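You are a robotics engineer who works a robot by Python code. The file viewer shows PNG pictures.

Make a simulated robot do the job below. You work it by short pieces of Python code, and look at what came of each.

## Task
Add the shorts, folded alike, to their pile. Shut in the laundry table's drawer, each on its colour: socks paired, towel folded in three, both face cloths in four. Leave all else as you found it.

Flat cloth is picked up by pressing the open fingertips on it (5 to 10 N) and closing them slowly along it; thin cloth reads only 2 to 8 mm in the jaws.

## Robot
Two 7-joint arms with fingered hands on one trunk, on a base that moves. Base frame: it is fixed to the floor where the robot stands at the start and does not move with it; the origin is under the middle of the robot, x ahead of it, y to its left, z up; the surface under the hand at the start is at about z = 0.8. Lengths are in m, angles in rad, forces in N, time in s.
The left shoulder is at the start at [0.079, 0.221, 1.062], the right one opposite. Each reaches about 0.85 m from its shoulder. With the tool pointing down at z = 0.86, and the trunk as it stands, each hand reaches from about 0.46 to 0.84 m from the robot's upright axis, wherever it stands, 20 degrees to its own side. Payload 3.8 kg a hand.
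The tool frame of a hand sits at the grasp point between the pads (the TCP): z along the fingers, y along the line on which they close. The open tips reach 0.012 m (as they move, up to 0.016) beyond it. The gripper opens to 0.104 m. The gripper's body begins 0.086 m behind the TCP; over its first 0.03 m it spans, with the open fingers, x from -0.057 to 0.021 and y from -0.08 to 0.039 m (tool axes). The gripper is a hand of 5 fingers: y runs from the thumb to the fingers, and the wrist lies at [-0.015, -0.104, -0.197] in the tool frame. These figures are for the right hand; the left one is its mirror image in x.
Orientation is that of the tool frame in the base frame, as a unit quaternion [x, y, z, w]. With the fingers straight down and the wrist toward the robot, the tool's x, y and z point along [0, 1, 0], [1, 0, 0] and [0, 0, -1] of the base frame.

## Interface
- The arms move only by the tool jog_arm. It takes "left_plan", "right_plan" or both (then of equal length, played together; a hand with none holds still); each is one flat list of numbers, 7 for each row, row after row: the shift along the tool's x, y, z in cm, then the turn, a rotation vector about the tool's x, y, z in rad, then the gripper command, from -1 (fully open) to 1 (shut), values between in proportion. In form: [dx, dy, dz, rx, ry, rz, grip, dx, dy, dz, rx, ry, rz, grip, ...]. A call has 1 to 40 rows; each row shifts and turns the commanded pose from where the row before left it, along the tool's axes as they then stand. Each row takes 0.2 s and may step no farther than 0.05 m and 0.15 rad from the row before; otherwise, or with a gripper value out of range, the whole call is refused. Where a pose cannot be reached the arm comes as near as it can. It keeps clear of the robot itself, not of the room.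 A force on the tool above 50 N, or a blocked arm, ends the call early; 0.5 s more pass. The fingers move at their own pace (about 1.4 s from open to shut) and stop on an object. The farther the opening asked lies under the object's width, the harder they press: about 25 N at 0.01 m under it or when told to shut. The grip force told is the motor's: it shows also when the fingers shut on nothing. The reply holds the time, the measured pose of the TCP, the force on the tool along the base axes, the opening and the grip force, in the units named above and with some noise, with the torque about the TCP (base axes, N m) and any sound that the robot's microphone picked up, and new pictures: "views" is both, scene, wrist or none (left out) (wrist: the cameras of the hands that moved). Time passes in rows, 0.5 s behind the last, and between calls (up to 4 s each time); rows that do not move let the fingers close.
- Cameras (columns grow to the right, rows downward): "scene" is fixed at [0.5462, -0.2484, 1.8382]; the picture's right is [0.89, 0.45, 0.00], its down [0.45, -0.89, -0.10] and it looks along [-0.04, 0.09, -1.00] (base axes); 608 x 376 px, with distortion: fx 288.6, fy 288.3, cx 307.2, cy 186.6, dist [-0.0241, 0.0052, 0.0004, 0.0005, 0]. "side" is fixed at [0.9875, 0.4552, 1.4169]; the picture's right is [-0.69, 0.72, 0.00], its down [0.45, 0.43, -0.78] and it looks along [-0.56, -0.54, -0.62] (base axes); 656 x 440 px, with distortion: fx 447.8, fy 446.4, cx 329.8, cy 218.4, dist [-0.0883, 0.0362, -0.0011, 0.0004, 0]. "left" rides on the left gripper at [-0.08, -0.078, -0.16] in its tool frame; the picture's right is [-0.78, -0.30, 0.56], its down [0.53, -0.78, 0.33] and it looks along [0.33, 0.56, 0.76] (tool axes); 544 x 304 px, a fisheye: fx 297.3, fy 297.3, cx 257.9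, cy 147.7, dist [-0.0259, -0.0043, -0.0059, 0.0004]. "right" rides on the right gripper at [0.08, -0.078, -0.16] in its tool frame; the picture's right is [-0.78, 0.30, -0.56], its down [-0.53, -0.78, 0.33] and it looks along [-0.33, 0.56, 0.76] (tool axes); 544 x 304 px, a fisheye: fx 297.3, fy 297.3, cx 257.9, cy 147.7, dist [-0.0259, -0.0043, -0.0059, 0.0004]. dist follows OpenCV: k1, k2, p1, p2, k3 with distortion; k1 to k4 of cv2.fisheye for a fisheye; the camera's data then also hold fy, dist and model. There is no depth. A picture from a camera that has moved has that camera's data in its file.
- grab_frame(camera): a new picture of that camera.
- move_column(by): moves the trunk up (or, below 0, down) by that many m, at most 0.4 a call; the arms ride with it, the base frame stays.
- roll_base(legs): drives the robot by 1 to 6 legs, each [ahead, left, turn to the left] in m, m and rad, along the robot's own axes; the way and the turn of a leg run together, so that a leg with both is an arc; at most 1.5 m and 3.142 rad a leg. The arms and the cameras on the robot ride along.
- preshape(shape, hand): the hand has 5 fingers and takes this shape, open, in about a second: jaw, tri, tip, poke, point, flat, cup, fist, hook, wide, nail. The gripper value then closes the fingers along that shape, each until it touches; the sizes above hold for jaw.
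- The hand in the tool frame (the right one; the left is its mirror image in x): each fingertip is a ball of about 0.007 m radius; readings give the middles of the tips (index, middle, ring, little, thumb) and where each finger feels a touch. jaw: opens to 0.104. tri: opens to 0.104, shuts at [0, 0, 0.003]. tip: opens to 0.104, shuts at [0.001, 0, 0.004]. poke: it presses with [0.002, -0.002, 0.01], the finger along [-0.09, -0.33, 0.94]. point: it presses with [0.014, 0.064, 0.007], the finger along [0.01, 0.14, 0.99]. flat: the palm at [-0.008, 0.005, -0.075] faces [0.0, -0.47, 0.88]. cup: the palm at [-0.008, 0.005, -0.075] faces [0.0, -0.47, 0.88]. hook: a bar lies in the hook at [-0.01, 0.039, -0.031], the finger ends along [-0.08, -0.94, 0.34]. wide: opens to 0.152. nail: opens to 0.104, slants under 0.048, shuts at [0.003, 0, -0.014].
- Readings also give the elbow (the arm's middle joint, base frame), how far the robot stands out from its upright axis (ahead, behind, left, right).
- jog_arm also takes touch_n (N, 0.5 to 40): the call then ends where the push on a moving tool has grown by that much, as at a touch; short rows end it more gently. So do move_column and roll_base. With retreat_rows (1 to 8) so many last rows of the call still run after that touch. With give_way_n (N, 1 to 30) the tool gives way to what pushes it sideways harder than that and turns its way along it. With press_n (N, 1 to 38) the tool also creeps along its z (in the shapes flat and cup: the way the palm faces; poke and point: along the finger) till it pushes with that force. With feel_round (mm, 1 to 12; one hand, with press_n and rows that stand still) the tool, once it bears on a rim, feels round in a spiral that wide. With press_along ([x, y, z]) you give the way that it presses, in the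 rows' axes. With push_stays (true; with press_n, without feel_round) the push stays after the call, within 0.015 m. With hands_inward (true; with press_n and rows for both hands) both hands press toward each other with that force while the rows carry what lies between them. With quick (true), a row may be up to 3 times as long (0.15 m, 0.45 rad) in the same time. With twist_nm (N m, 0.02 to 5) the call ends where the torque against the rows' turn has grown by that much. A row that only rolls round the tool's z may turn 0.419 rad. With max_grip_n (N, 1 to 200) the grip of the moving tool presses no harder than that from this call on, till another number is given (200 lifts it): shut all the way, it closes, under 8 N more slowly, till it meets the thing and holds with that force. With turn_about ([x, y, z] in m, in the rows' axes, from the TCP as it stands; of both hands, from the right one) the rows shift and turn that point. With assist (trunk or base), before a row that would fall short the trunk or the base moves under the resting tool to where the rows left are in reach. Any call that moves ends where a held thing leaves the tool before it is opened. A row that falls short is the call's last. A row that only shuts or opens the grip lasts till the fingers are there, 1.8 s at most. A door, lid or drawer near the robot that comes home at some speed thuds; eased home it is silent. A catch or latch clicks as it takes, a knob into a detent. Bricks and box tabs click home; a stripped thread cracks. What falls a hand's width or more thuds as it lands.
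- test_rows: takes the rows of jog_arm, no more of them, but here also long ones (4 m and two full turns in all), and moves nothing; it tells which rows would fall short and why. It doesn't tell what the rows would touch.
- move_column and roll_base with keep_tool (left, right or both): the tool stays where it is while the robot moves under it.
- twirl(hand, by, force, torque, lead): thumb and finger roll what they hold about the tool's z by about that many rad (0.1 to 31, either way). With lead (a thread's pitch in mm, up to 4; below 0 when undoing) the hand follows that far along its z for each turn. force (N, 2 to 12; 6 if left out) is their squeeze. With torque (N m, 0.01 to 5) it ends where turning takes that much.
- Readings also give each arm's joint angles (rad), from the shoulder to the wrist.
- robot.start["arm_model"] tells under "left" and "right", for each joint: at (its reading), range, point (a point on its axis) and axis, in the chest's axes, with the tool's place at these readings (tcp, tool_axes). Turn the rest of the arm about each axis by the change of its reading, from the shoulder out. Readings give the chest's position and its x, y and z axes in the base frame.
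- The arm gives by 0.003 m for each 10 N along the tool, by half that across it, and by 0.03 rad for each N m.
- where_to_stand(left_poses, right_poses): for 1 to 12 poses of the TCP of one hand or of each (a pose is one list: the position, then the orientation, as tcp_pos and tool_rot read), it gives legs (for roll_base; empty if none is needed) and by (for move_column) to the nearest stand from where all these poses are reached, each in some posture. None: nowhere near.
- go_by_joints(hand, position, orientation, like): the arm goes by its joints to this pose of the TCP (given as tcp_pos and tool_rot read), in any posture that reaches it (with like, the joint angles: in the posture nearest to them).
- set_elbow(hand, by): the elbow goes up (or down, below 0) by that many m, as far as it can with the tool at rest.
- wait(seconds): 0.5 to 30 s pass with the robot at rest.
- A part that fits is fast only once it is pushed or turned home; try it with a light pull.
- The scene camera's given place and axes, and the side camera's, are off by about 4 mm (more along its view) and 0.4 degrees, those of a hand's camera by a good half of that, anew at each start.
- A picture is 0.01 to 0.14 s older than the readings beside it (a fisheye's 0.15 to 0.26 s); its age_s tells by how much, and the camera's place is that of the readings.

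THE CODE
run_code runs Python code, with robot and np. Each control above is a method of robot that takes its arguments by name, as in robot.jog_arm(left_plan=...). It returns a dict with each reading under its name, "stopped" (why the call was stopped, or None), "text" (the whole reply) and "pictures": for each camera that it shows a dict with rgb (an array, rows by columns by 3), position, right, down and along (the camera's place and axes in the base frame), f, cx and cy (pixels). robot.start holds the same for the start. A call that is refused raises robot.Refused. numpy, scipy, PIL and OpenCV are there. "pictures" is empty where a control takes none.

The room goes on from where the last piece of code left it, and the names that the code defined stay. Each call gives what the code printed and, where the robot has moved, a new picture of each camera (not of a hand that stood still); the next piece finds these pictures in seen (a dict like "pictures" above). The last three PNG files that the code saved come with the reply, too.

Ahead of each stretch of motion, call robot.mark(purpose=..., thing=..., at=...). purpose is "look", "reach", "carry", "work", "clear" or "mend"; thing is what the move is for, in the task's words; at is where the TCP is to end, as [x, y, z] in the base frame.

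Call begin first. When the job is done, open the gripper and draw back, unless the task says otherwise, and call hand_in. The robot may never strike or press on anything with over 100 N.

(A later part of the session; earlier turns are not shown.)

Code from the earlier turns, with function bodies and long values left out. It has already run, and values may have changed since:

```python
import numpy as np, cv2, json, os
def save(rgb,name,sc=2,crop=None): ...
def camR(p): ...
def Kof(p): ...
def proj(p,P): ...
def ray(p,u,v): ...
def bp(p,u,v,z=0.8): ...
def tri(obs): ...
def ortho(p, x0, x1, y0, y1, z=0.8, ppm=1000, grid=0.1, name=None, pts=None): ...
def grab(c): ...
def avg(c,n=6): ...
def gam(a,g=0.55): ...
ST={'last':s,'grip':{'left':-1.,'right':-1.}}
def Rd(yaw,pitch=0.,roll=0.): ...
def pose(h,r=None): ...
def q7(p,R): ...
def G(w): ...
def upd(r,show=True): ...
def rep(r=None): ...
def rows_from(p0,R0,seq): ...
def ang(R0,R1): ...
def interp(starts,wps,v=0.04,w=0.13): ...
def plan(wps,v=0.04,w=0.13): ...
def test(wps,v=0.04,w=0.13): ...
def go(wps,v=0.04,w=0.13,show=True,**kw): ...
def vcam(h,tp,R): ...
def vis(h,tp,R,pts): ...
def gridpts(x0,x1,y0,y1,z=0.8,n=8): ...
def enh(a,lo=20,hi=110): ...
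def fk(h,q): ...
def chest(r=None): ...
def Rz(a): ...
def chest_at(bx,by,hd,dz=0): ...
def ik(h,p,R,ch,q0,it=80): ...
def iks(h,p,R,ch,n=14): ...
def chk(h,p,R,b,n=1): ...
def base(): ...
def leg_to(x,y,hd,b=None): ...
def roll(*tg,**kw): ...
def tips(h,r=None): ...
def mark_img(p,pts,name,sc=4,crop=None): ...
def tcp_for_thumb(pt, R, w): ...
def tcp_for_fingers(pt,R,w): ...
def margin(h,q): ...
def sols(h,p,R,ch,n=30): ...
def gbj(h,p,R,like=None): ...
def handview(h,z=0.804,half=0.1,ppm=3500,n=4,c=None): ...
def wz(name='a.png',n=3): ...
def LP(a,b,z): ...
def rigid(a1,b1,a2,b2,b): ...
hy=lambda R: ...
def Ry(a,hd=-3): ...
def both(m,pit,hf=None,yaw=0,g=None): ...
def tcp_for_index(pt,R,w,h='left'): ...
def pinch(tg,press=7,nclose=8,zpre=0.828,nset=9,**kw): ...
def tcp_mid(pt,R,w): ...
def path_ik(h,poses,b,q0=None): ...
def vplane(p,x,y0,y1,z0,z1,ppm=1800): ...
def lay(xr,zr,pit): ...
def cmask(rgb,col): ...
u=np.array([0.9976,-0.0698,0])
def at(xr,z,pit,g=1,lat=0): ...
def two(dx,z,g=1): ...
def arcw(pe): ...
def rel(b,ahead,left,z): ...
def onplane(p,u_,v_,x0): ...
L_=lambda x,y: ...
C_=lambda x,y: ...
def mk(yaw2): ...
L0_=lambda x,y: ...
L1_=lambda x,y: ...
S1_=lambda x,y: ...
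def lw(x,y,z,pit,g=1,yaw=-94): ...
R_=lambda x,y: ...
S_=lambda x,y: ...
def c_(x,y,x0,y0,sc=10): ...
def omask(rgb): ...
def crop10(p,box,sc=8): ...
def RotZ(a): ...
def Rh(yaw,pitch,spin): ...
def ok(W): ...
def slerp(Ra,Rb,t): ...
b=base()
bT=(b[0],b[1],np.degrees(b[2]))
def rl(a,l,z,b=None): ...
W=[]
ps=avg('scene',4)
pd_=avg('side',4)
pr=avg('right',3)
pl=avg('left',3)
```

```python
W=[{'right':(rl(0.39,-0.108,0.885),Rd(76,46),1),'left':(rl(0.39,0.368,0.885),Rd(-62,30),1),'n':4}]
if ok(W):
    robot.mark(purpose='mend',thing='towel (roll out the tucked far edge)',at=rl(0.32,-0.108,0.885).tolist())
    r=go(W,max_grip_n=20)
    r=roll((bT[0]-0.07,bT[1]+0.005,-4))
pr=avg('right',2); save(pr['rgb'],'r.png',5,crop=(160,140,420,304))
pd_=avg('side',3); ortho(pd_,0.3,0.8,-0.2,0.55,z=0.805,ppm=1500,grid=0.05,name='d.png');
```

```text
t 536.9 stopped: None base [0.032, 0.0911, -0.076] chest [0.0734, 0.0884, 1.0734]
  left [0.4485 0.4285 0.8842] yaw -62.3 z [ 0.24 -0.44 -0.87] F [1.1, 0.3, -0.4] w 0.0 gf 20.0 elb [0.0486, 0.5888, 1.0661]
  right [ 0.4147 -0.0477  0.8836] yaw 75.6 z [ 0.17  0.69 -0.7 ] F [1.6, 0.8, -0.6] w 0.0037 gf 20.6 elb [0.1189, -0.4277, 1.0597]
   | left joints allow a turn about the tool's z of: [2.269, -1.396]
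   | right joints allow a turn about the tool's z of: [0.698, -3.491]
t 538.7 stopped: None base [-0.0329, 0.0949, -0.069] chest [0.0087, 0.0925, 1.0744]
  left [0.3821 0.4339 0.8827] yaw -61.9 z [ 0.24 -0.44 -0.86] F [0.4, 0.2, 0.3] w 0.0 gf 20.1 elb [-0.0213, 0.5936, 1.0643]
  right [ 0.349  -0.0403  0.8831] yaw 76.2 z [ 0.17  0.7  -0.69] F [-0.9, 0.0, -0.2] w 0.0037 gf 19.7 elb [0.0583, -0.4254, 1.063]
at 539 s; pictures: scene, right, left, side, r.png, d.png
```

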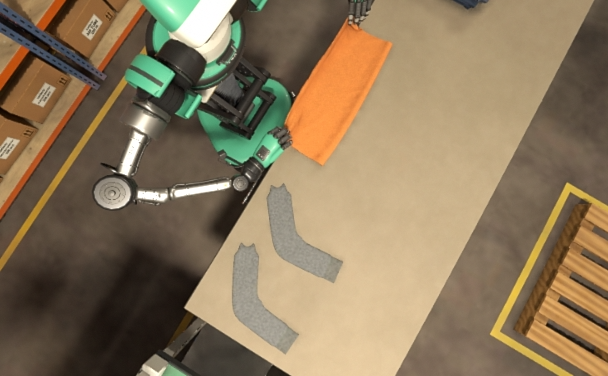

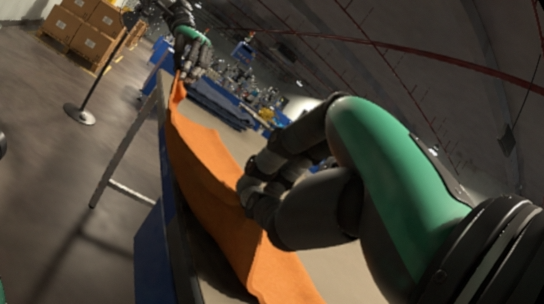

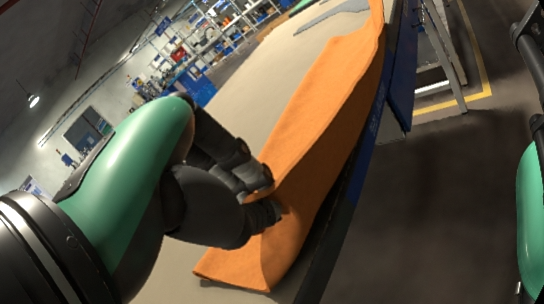

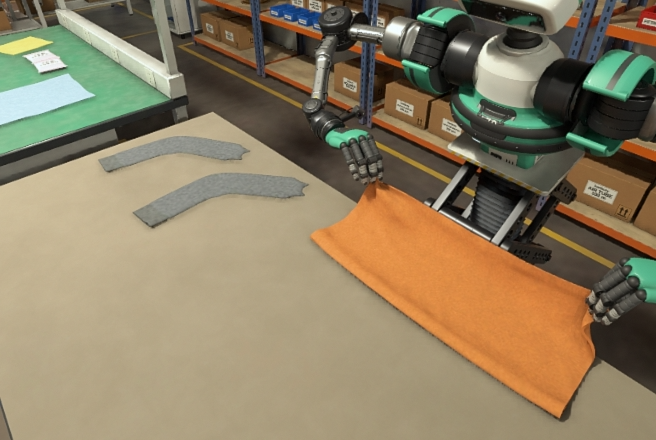

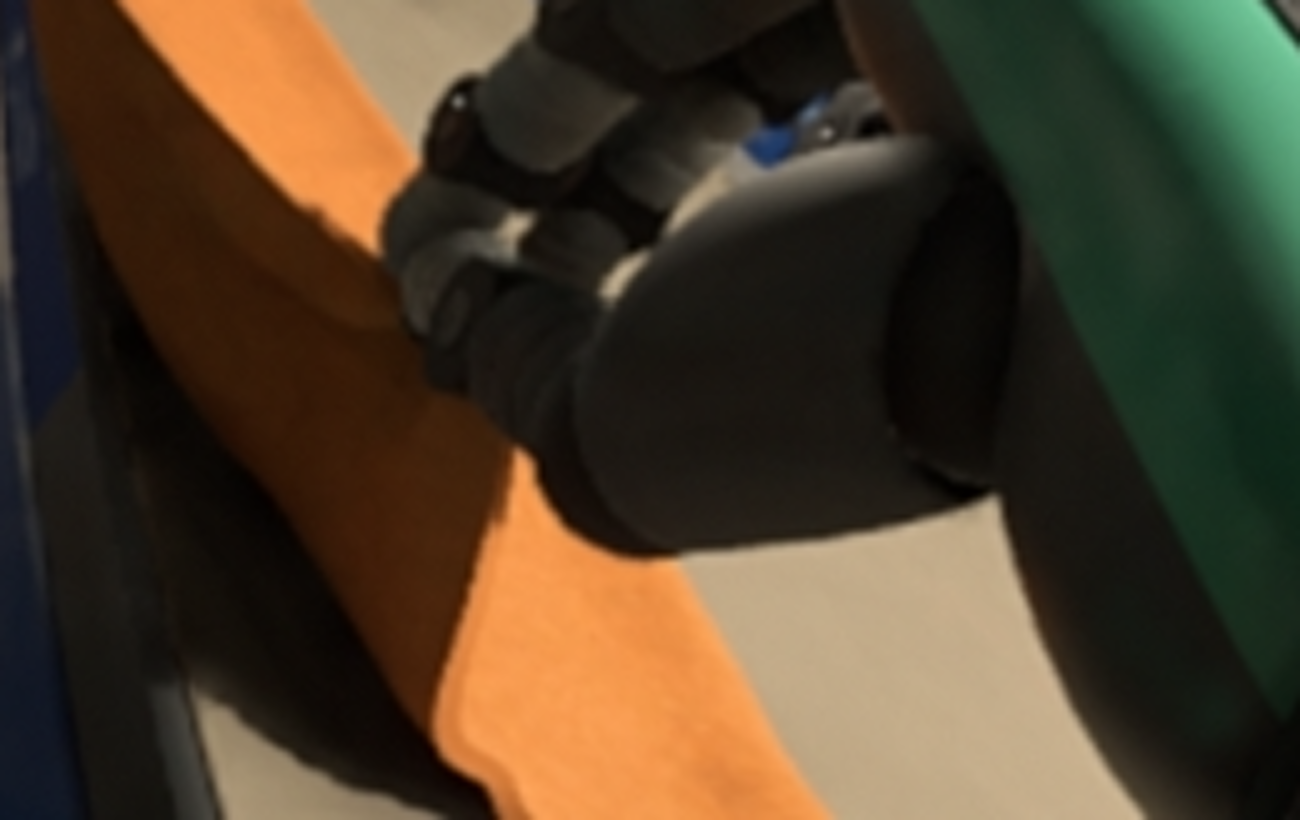

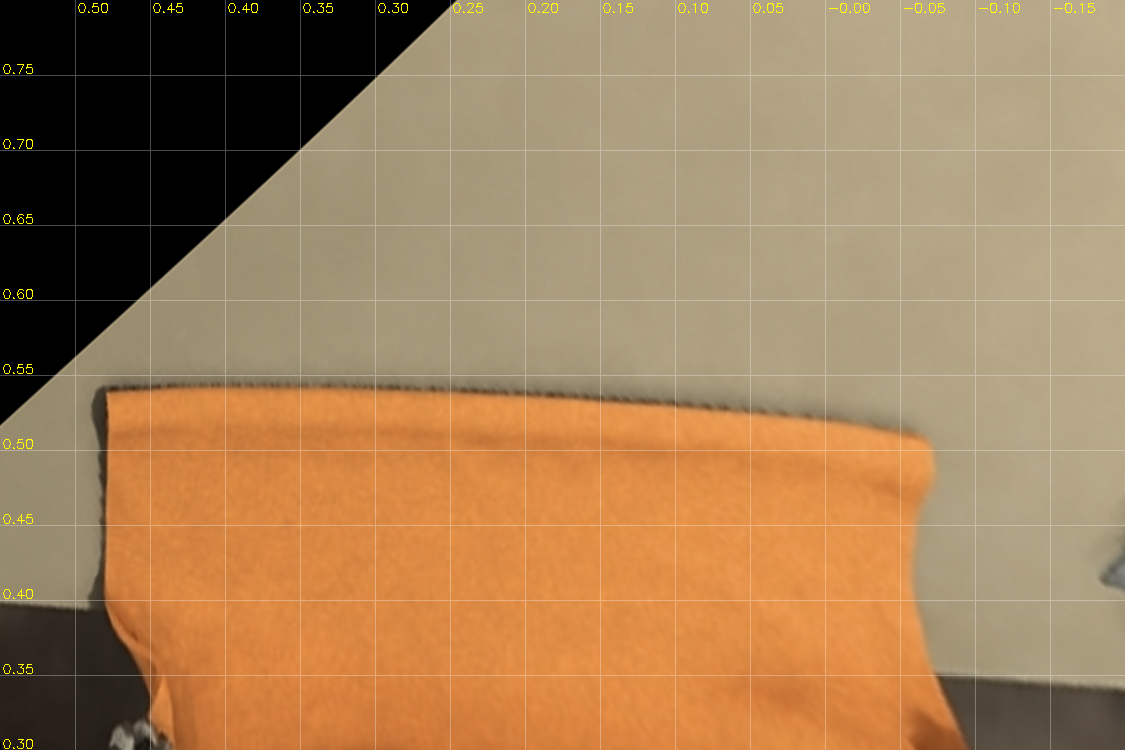

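```python
b=base(); bT=(b[0],b[1],np.degrees(b[2]))
W=[]
for a,z,yr,yl,pr_,pl_,n in [(0.45,0.97,68,-54,48,34,3),(0.53,1.07,54,-46,48,40,4),(0.64,1.135,38,-36,48,46,4),(0.775,1.135,24,-28,50,50,4)]:
    W.append({'right':(rl(a,-0.11,z),Rd(yr-4,pr_),1),'left':(rl(a,0.372,z),Rd(yl-4,pl_),1),'n':n})
if ok(W):
    robot.mark(purpose='mend',thing='towel (let the tucked edge drop open)',at=rl(0.775,-0.11,1.135).tolist())
    r=go(W,max_grip_n=20)
```

```text
t 543.0 stopped: None base [-0.0329, 0.0949, -0.069] chest [0.0086, 0.0925, 1.0739]
  left [0.7664 0.4118 1.135 ] yaw -31.7 z [ 0.65 -0.4  -0.64] F [-0.1, -1.0, -1.1] w 0.0 gf 20.1 elb [0.2725, 0.5102, 1.0877]
  right [ 0.7321 -0.0739  1.136 ] yaw 20.1 z [ 0.72  0.26 -0.64] F [0.7, -0.5, -0.1] w 0.0026 gf 20.6 elb [0.2304, -0.2918, 1.2125]
   | left joints allow a turn about the tool's z of: [0.349, -0.349]
   | right joints allow a turn about the tool's z of: [2.269, -1.222]
at 543 s; pictures: scene, right, left, side
```

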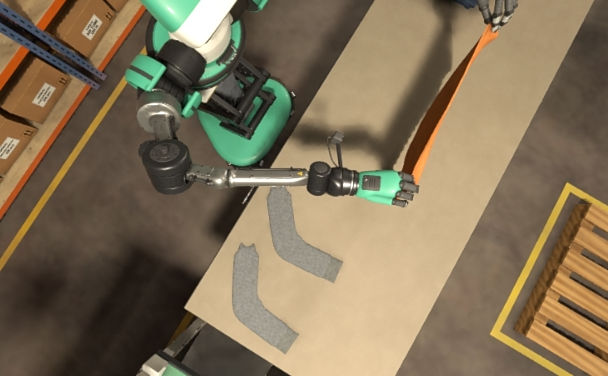

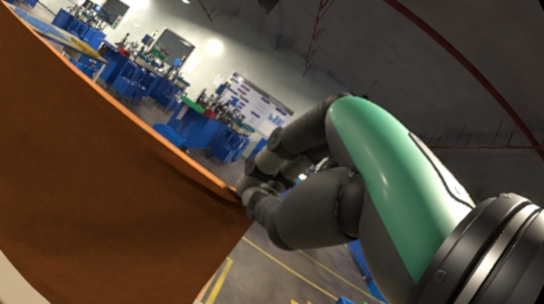

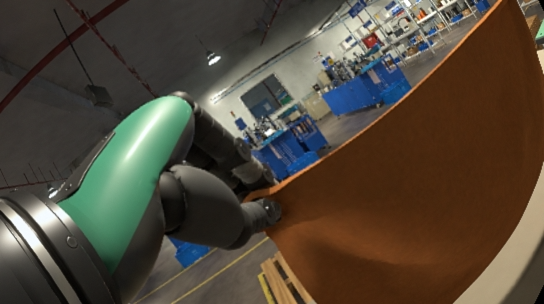

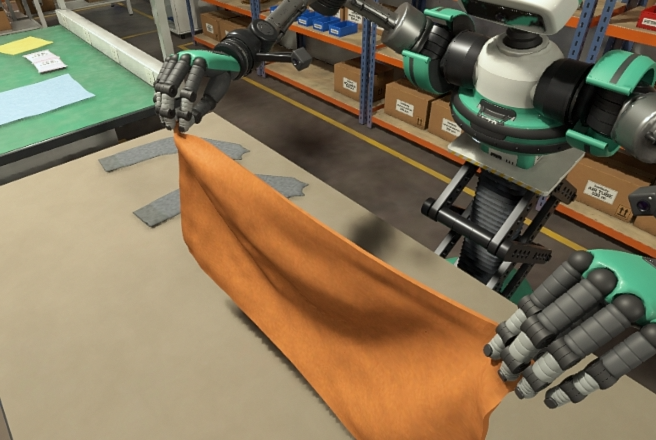

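```python
ps=avg('scene',3); pd_=avg('side',3)
save(gam(pd_['rgb'],0.9),'d.png',3,crop=(150,90,620,440))
save(gam(ps['rgb'],0.8),'s.png',5,crop=(370,0,530,200))
```

```text
at 548 s; pictures: d.png, s.png
```

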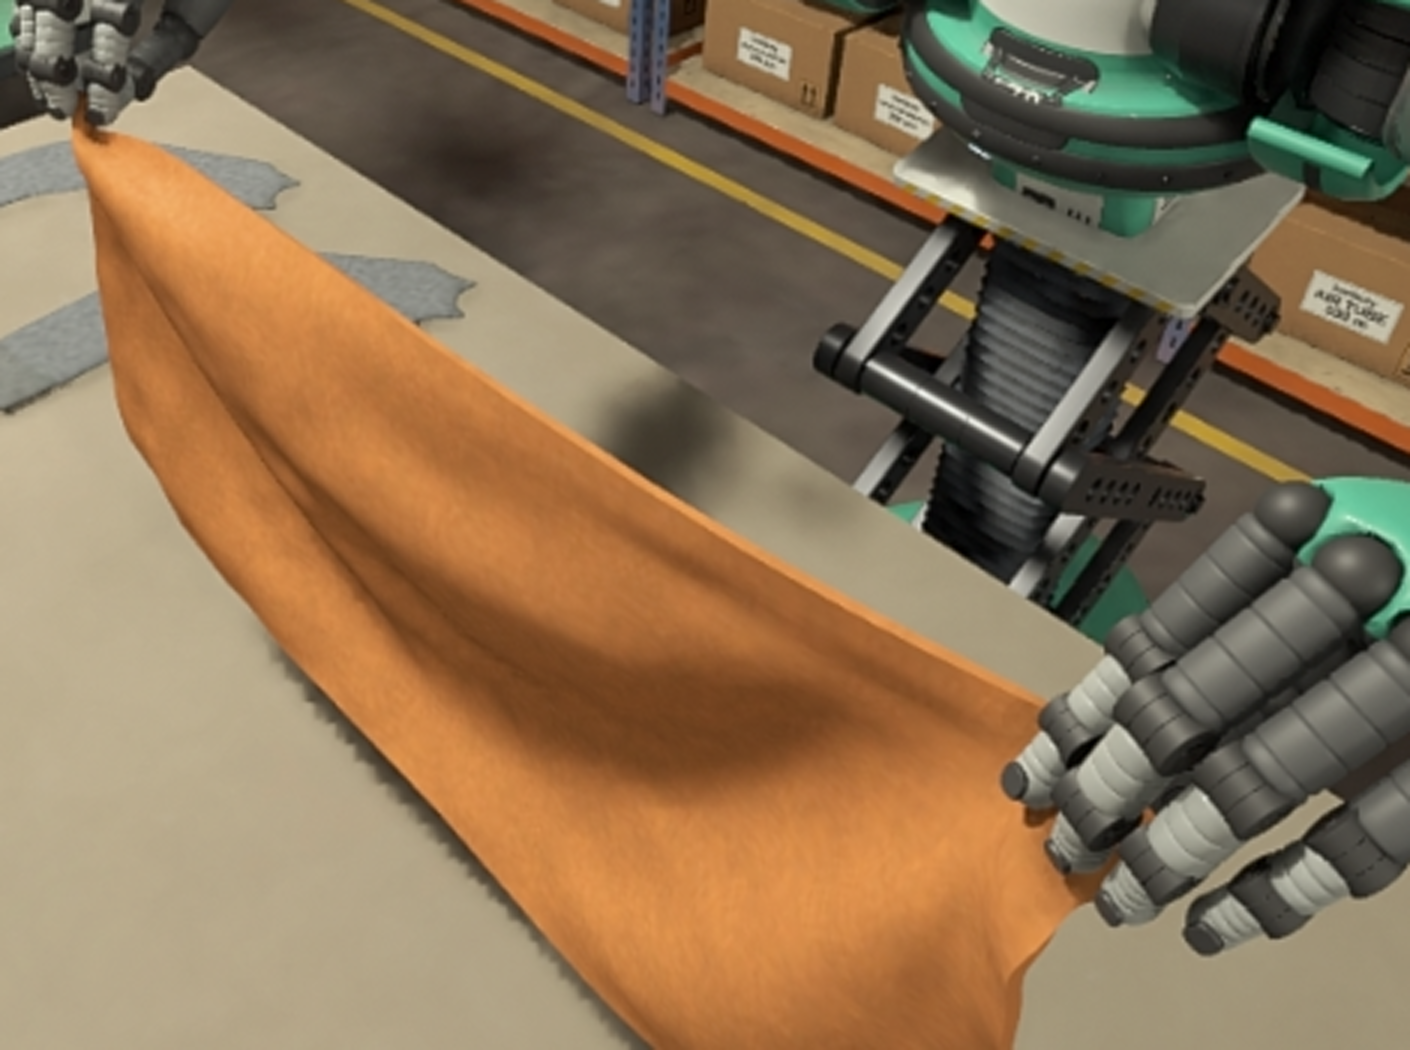

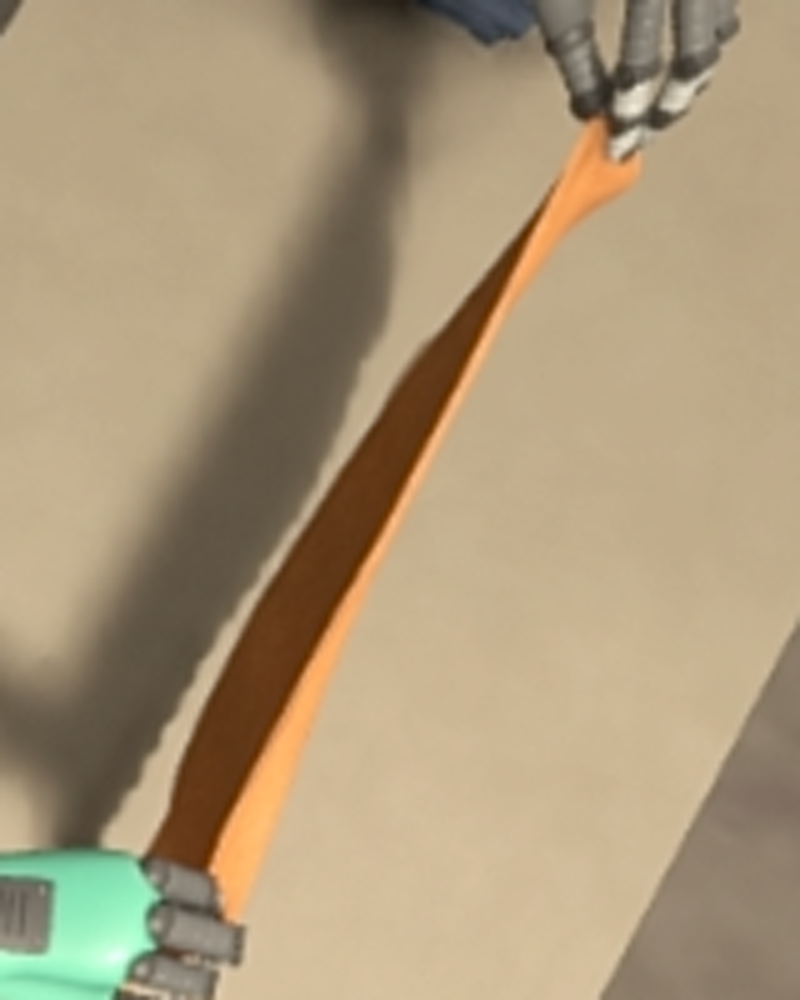

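```python
o=np.array(pd_['position'])
def hit(p,uu,vv,P0,n):
    o=np.array(p['position']); d=ray(p,uu,vv); d=d[1] if isinstance(d,tuple) else d
    return o+d*np.dot(P0-o,n)/np.dot(d,n)
A,_=pose('right'); C,_=pose('left')
for (x,y) in [(120,410),(135,445),(185,525),(300,680),(450,830),(640,1040)]:
    print([np.round(hit(pd_,150+x/3-.5,90+y/3-.5,A+u*dx,u),3) for dx in (0,0.02)])
pr=avg('right',3); pl=avg('left',3)
save(gam(pr['rgb'],0.6),'r.png',3); save(gam(pl['rgb'],0.6),'l.png',3)
save(gam(pd_['rgb'],0.9),'d.png',10,crop=(165,180,265,300))
```

```text
[array([ 0.728, -0.137,  0.923]), array([ 0.752, -0.083,  0.969])]
[array([ 0.728, -0.127,  0.903]), array([ 0.752, -0.073,  0.95 ])]
[array([ 0.732, -0.079,  0.872]), array([ 0.755, -0.03 ,  0.922])]
[array([0.739, 0.031, 0.833]), array([0.762, 0.07 , 0.887])]
[array([0.749, 0.162, 0.838]), array([0.771, 0.189, 0.891])]
[array([0.758, 0.295, 0.823]), array([0.779, 0.309, 0.878])]
at 548 s; pictures: r.png, l.png, d.png
```

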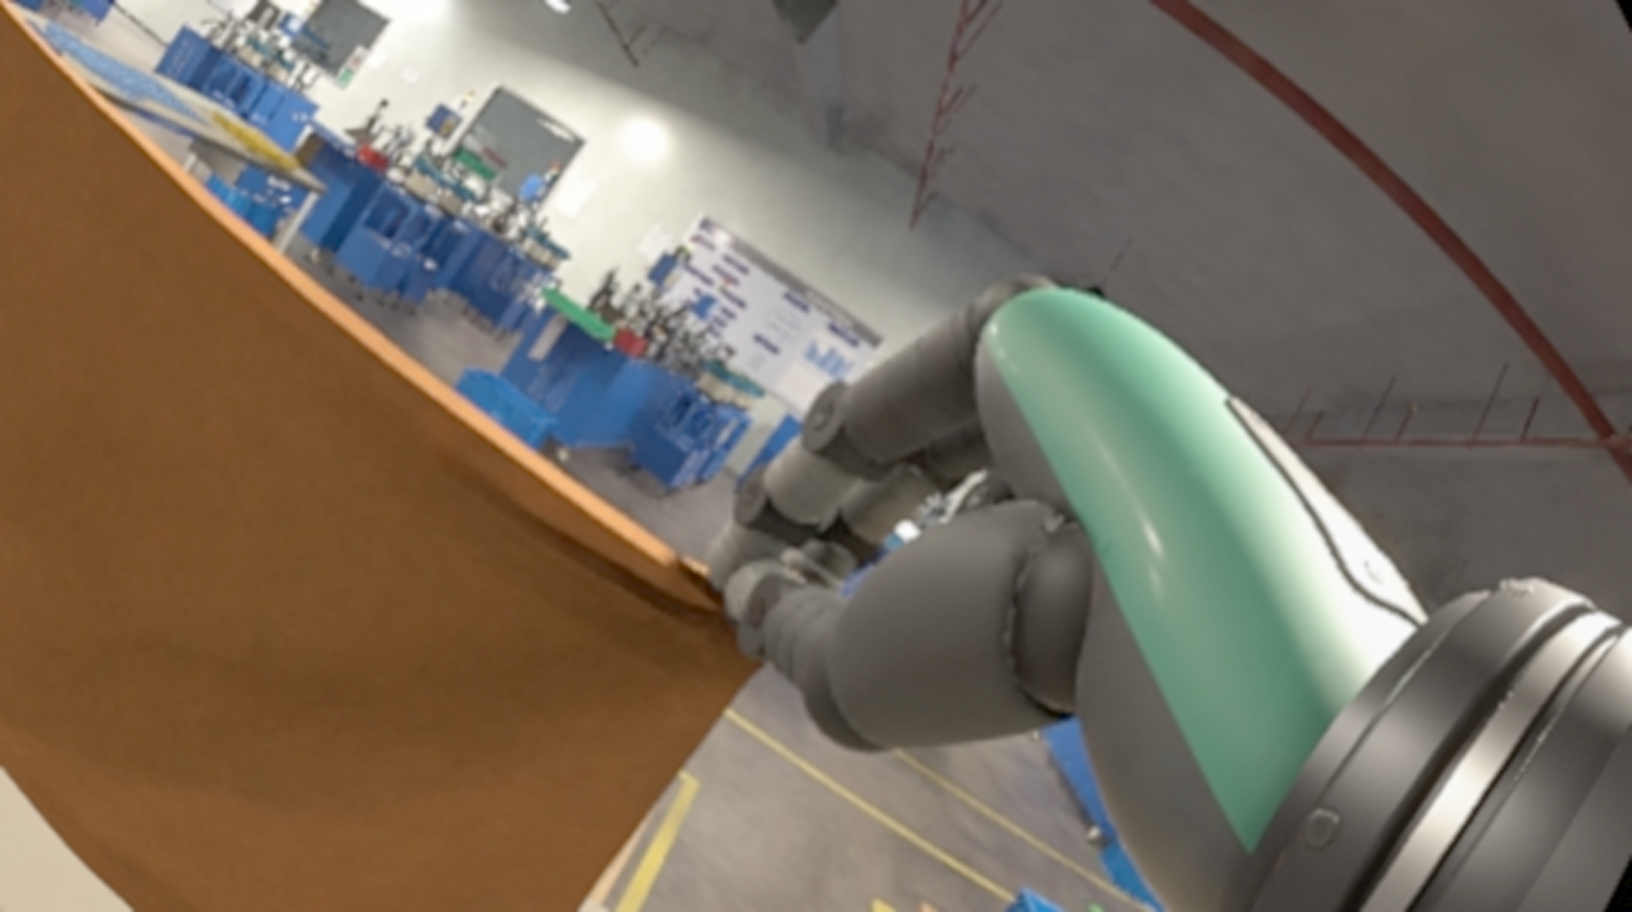

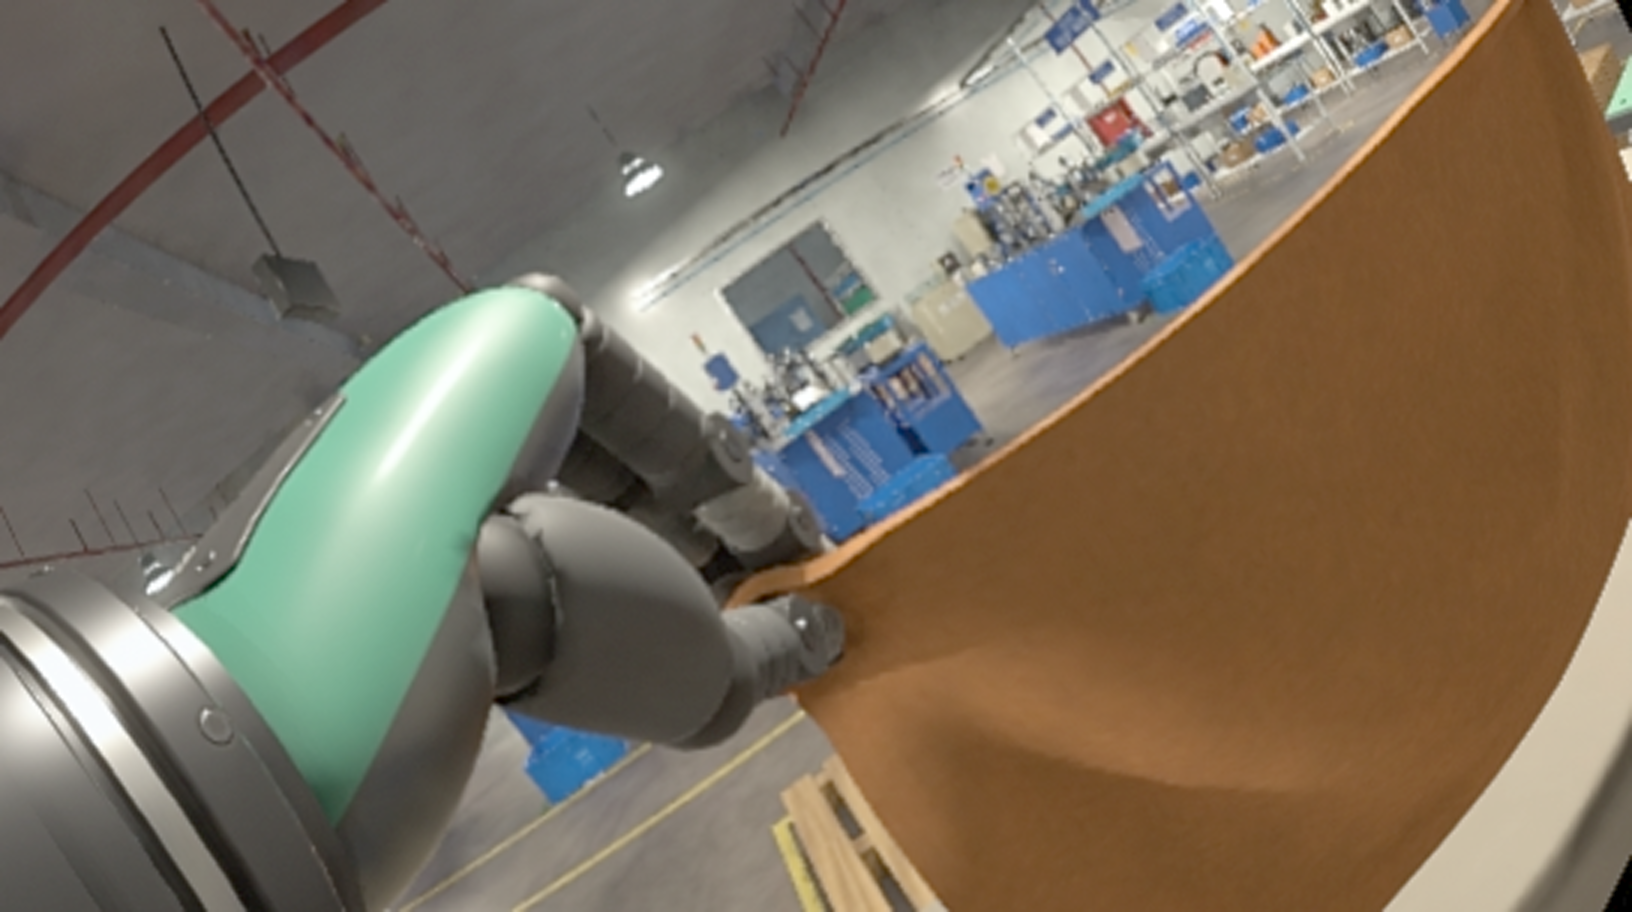

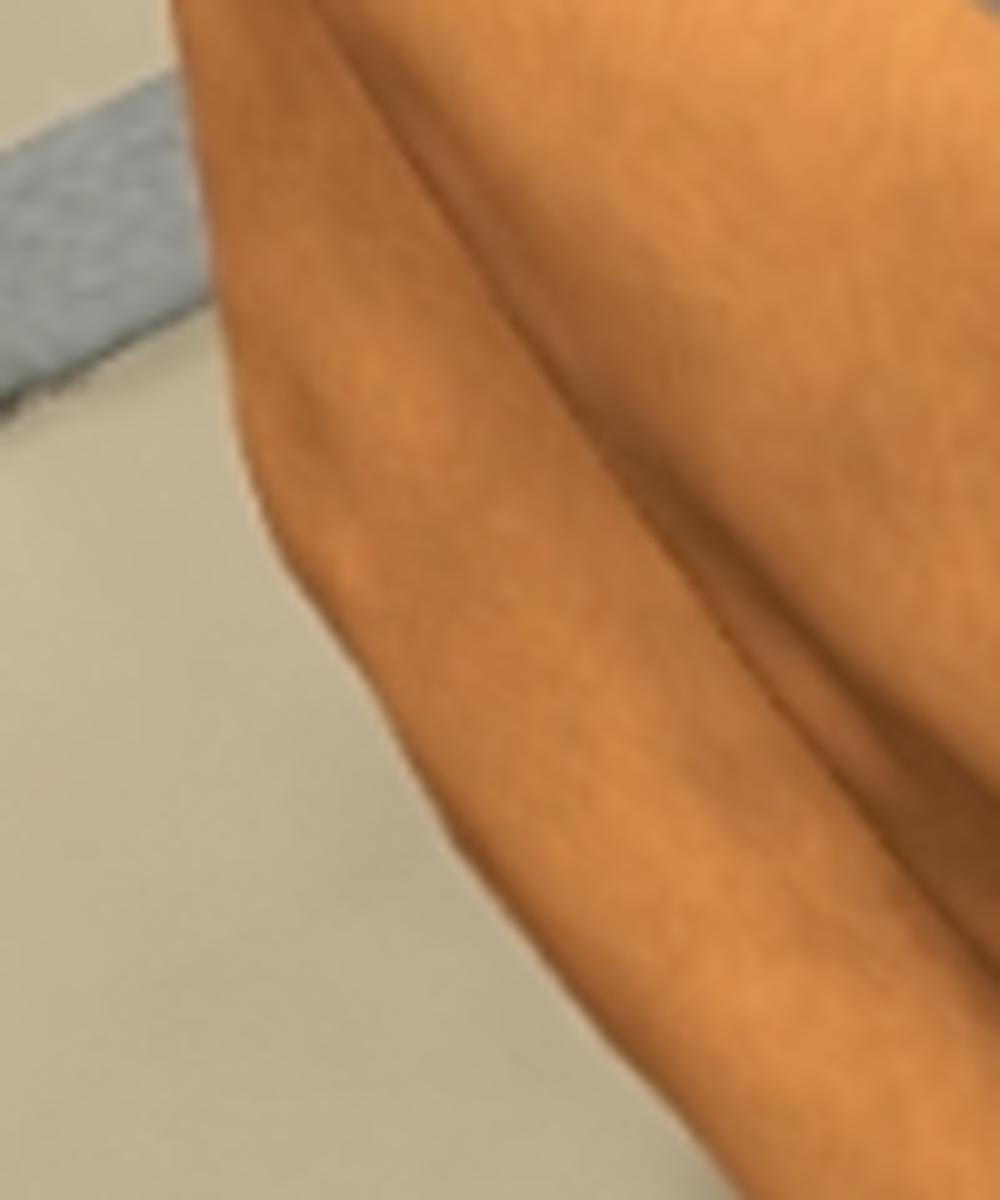

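```python
def LR(a,z,lr,yr,yl,pr_,pl_,n,g=1,ch=0.478): return {'right':(rl(a,lr,z),Rd(yr-4,pr_),g),'left':(rl(a,lr+ch,z),Rd(yl-4,pl_),g),'n':n}
W1=[LR(0.62,1.15,-0.08,36,-32,42,40,5),LR(0.47,1.14,-0.05,46,-36,30,26,5),LR(0.44,1.11,-0.045,46,-36,24,20,2),
    LR(0.48,1.06,-0.04,42,-34,22,18,3),LR(0.55,0.985,-0.04,36,-30,16,14,4),LR(0.63,0.905,-0.04,30,-26,10,10,4),LR(0.69,0.845,-0.04,26,-24,4,6,4),LR(0.71,0.826,-0.04,24,-22,2,4,3)]
print(ok(W1))
print(ST['last']['right_joint angles'],ST['last']['left_joint angles'])
```

```text
True
[2.503, 0.59, -2.293, 1.384, -0.047, -0.157, 2.236] [1.895, 0.923, -1.278, 0.881, 2.414, -0.654, -0.965]
at 548 s; pictures: scene, side
```

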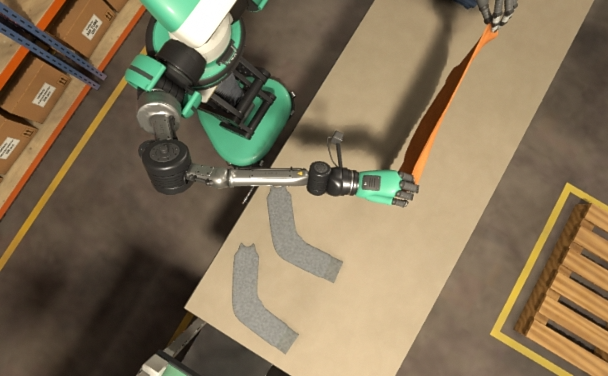

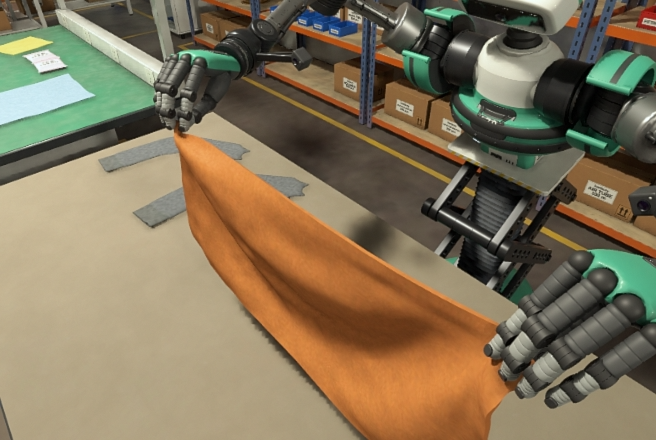

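```python
robot.mark(purpose='mend',thing='towel (lay it flat without the tuck)',at=rl(0.71,-0.04,0.826).tolist())
r=go(W1,max_grip_n=20)
ps=avg('scene',3); pd_=avg('side',3)
ortho(ps,0.3,0.8,-0.15,0.6,z=0.805,ppm=1500,grid=0.05,name='s.png')
ortho(pd_,0.3,0.8,-0.15,0.6,z=0.805,ppm=1500,grid=0.05,name='d.png');
```

```text
t 556.5 stopped: None base [-0.0329, 0.0949, -0.069] chest [0.0082, 0.0945, 1.0749]
  left [0.7059 0.4858 0.8271] yaw -26.2 z [ 0.06 -0.03 -1.  ] F [0.9, -0.7, -1.0] w 0.0 gf 19.9 elb [0.2806, 0.5055, 1.0493]
  right [0.6713 0.0096 0.8271] yaw 20.2 z [ 0.03  0.01 -1.  ] F [-0.3, 0.0, 1.4] w 0.0028 gf 19.6 elb [0.3003, -0.2239, 0.9967]
   | left joints allow a turn about the tool's z of: [0.175, -1.92]
   | right joints allow a turn about the tool's z of: [1.396, -0.873]
at 557 s; pictures: scene, right, left, side, s.png, d.png
```

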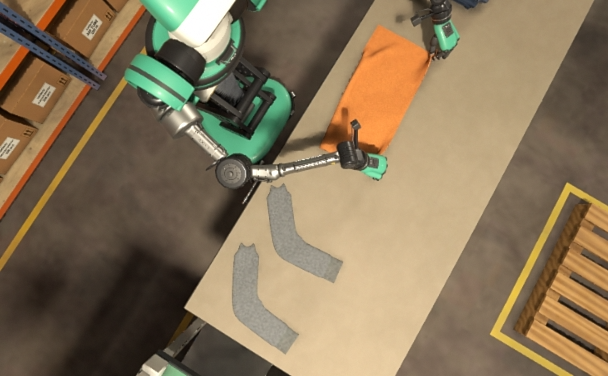

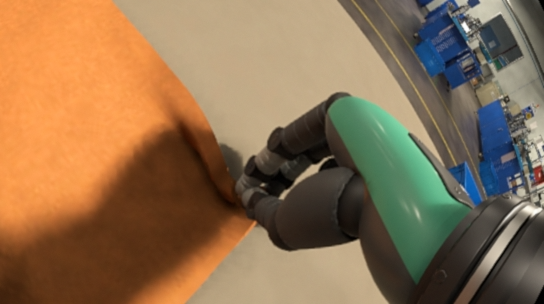

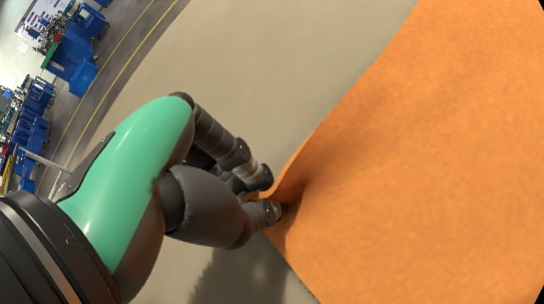

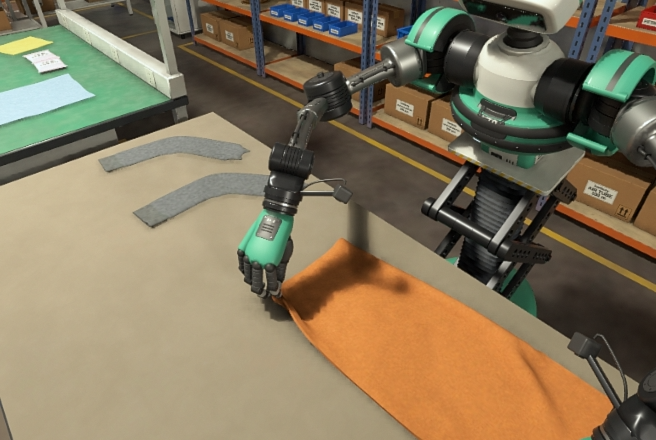

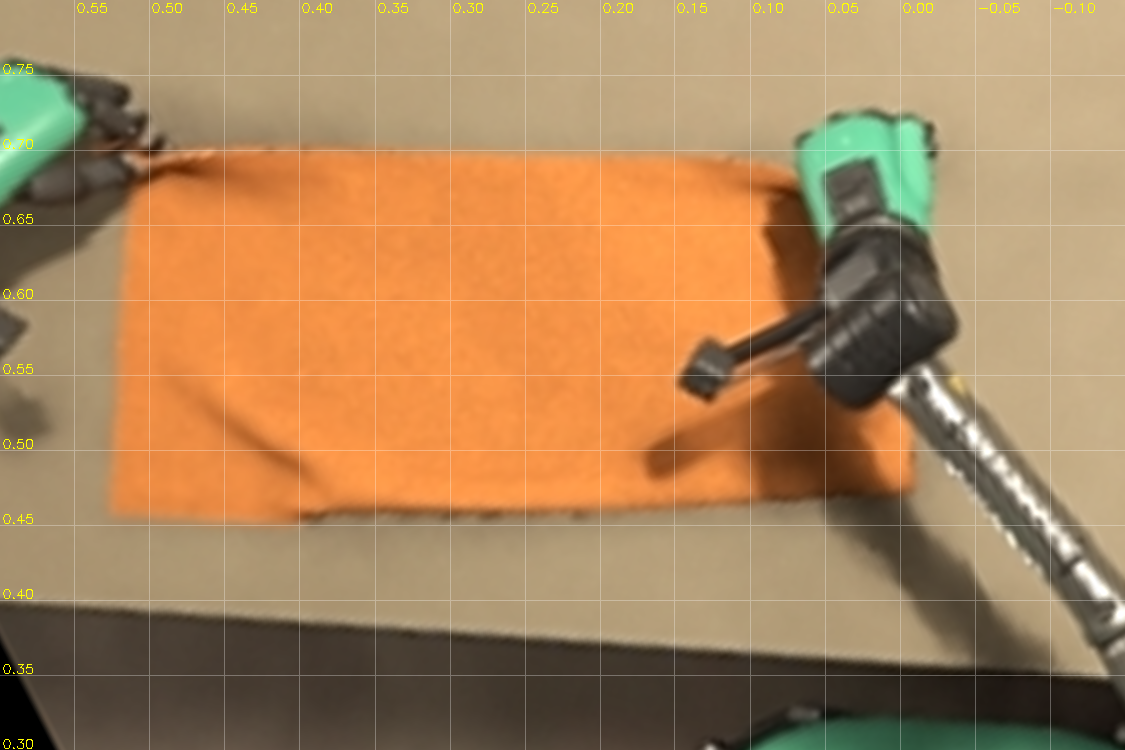

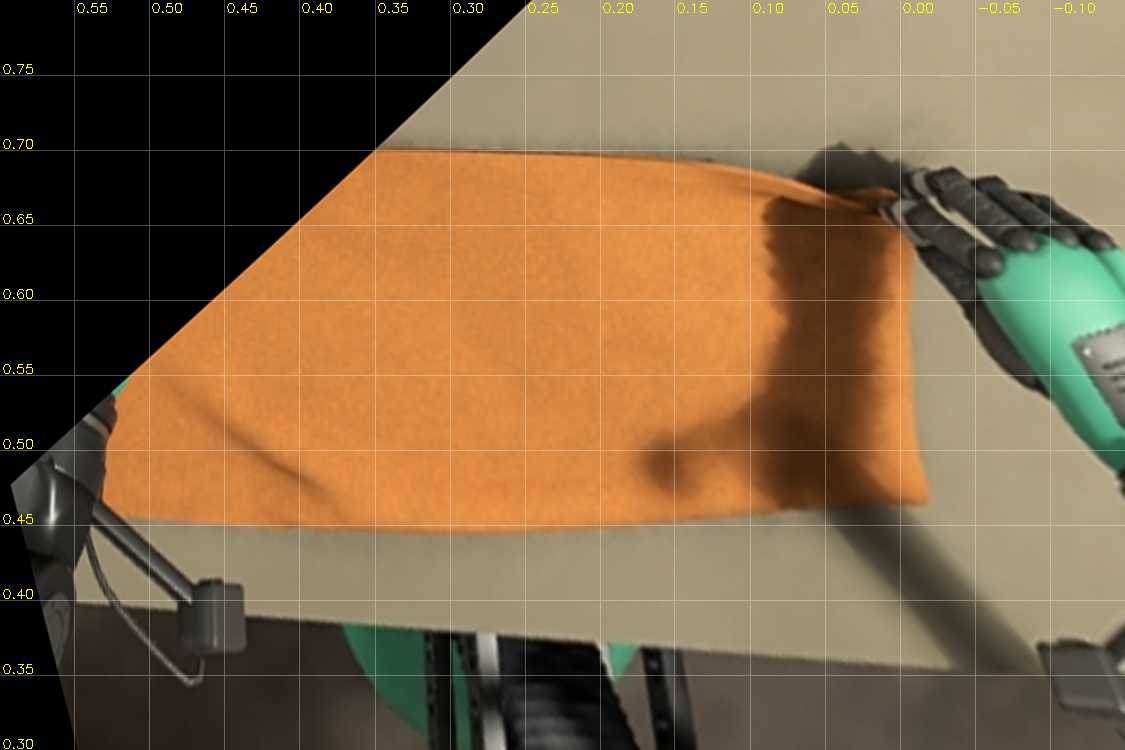

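```python
def LR2(a,z,dl,yr,yl,pr_,pl_,n,g): return {'right':(rl(a,-0.04-dl,z),Rd(yr-4,pr_),g),'left':(rl(a,0.438+dl,z),Rd(yl-4,pl_),g),'n':n}
W=[LR2(0.725,0.825,0.0,24,-22,4,6,3,G(0.035)),LR2(0.755,0.827,0.006,22,-20,10,14,3,G(0.04)),LR2(0.765,0.865,0.01,22,-20,16,20,3,G(0.04)),
   {'right':(rl(0.62,-0.14,0.92),Rd(10,12),G(0.04)),'left':(rl(0.68,0.22,0.93),Rd(-50,14),G(0.04)),'n':7}]
if ok(W):
    robot.mark(purpose='clear',thing='towel',at=rl(0.62,-0.14,0.92).tolist())
    r=go(W)
ps=avg('scene',3); pd_=avg('side',3)
ortho(ps,0.35,0.8,-0.15,0.6,z=0.805,ppm=1500,grid=0.05,name='s.png')
ortho(pd_,0.35,0.8,-0.15,0.6,z=0.805,ppm=1500,grid=0.05,name='d.png');
```

```text
t 560.4 stopped: None base [-0.0329, 0.0949, -0.068] chest [0.0079, 0.0941, 1.0749]
  left [0.6581 0.2675 0.9271] yaw -49.8 z [ 0.16 -0.18 -0.97] F [0.3, -1.0, -0.1] w 0.0397 gf 0.1 elb [0.2705, 0.5172, 1.0805]
  right [ 0.5746 -0.0848  0.917 ] yaw 9.7 z [ 0.21  0.03 -0.98] F [-0.5, 0.2, 0.5] w 0.0417 gf 0.0 elb [0.212, -0.3555, 1.0149]
   | left joints allow a turn about the tool's z of: [0.873, -2.967]
   | right joints allow a turn about the tool's z of: [2.443, -3.316]
at 561 s; pictures: scene, right, left, side, s.png, d.png
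```

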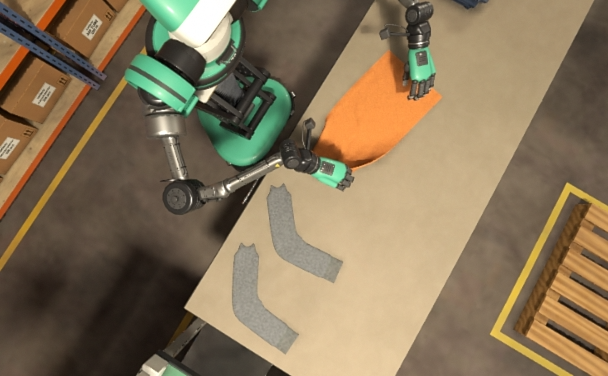

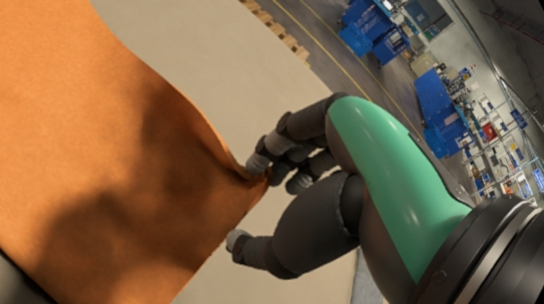

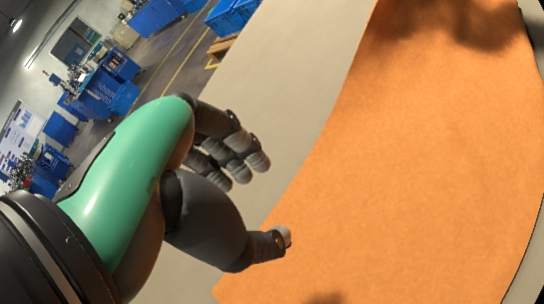

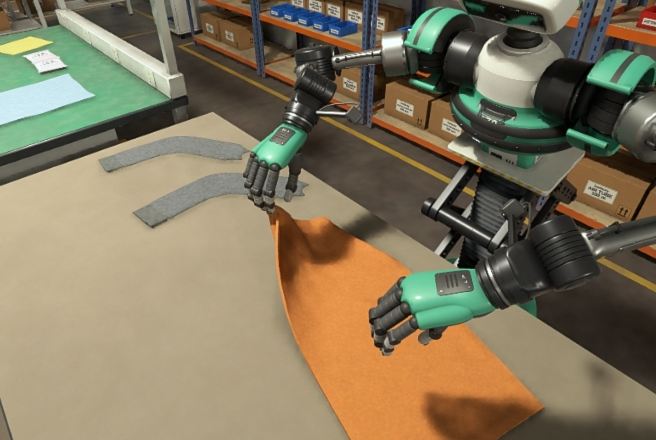

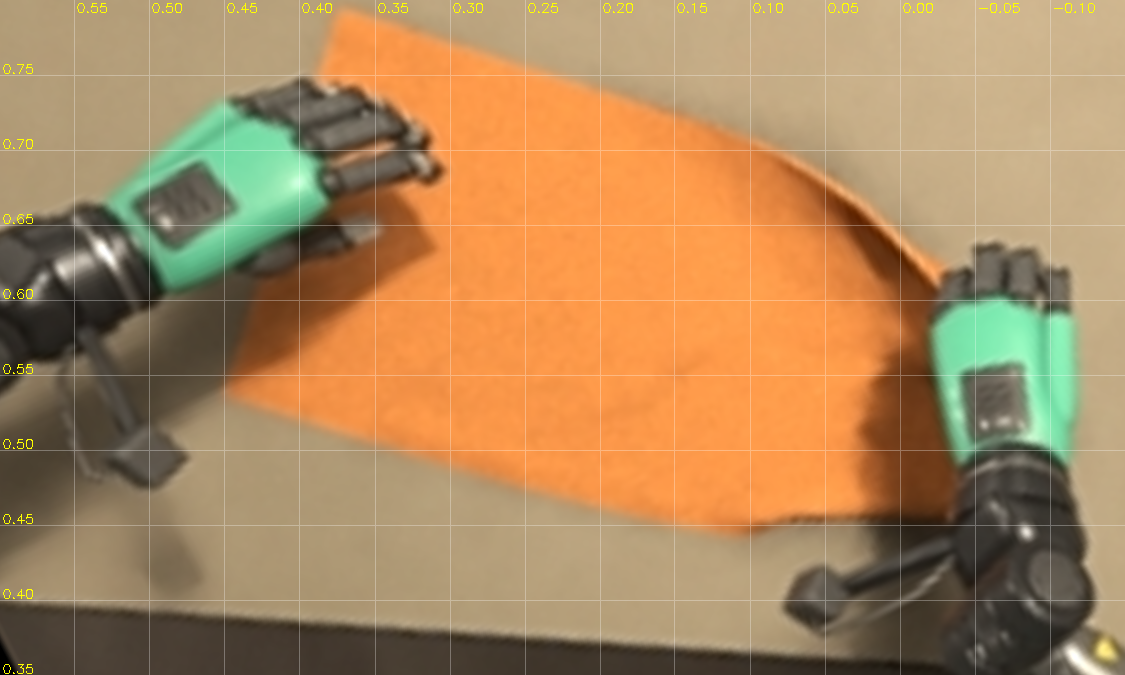

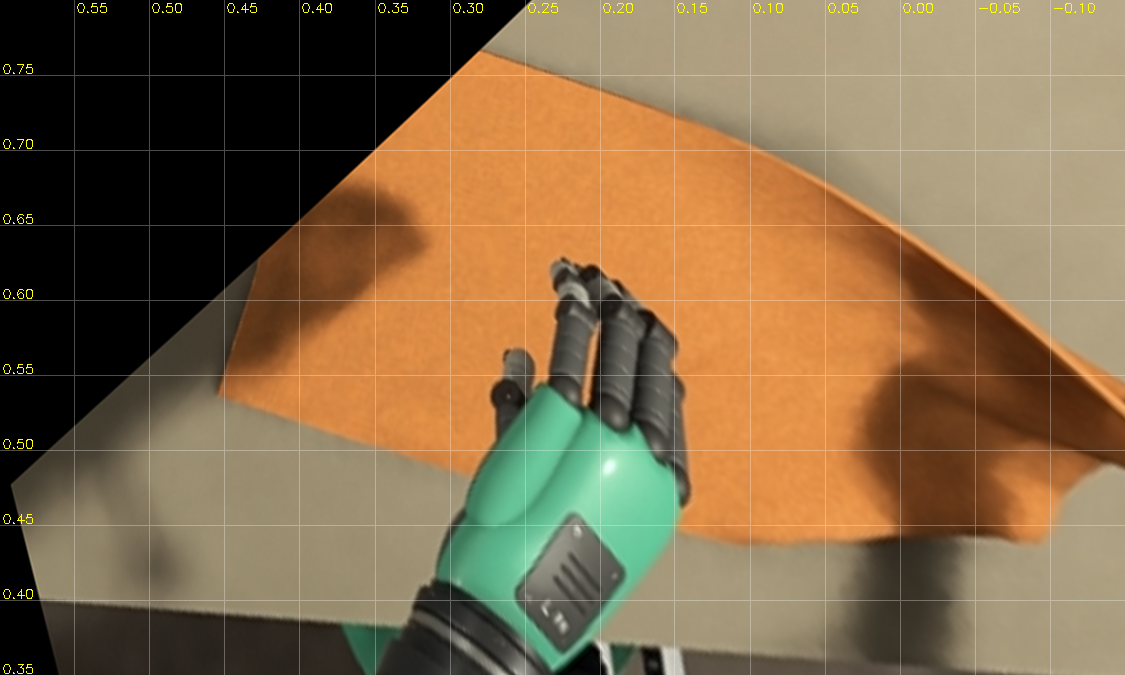

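```python
pr=avg('right',4); pd_=avg('side',4)
save(gam(pr['rgb'],0.65),'r.png',8,crop=(190,110,350,250))
save(gam(pd_['rgb'],0.8),'d.png',10,crop=(230,160,345,260))
print(r['left_fingertips'],r['right_fingertips'],r.get('right_touch'))
```

```text
[[-0.0055, 0.0269, 0.0033], [0.0108, 0.0268, 0.0045], [0.0262, 0.0273, -0.0002], [0.0438, 0.0289, -0.0118], [-0.0001, -0.0281, 0.0031]] [[0.0056, 0.0272, 0.0036], [-0.0107, 0.0266, 0.0035], [-0.0277, 0.0279, 0.0002], [-0.0417, 0.0291, -0.0122], [-0.0002, -0.0278, 0.0033]] None
at 561 s; pictures: r.png, d.png
```

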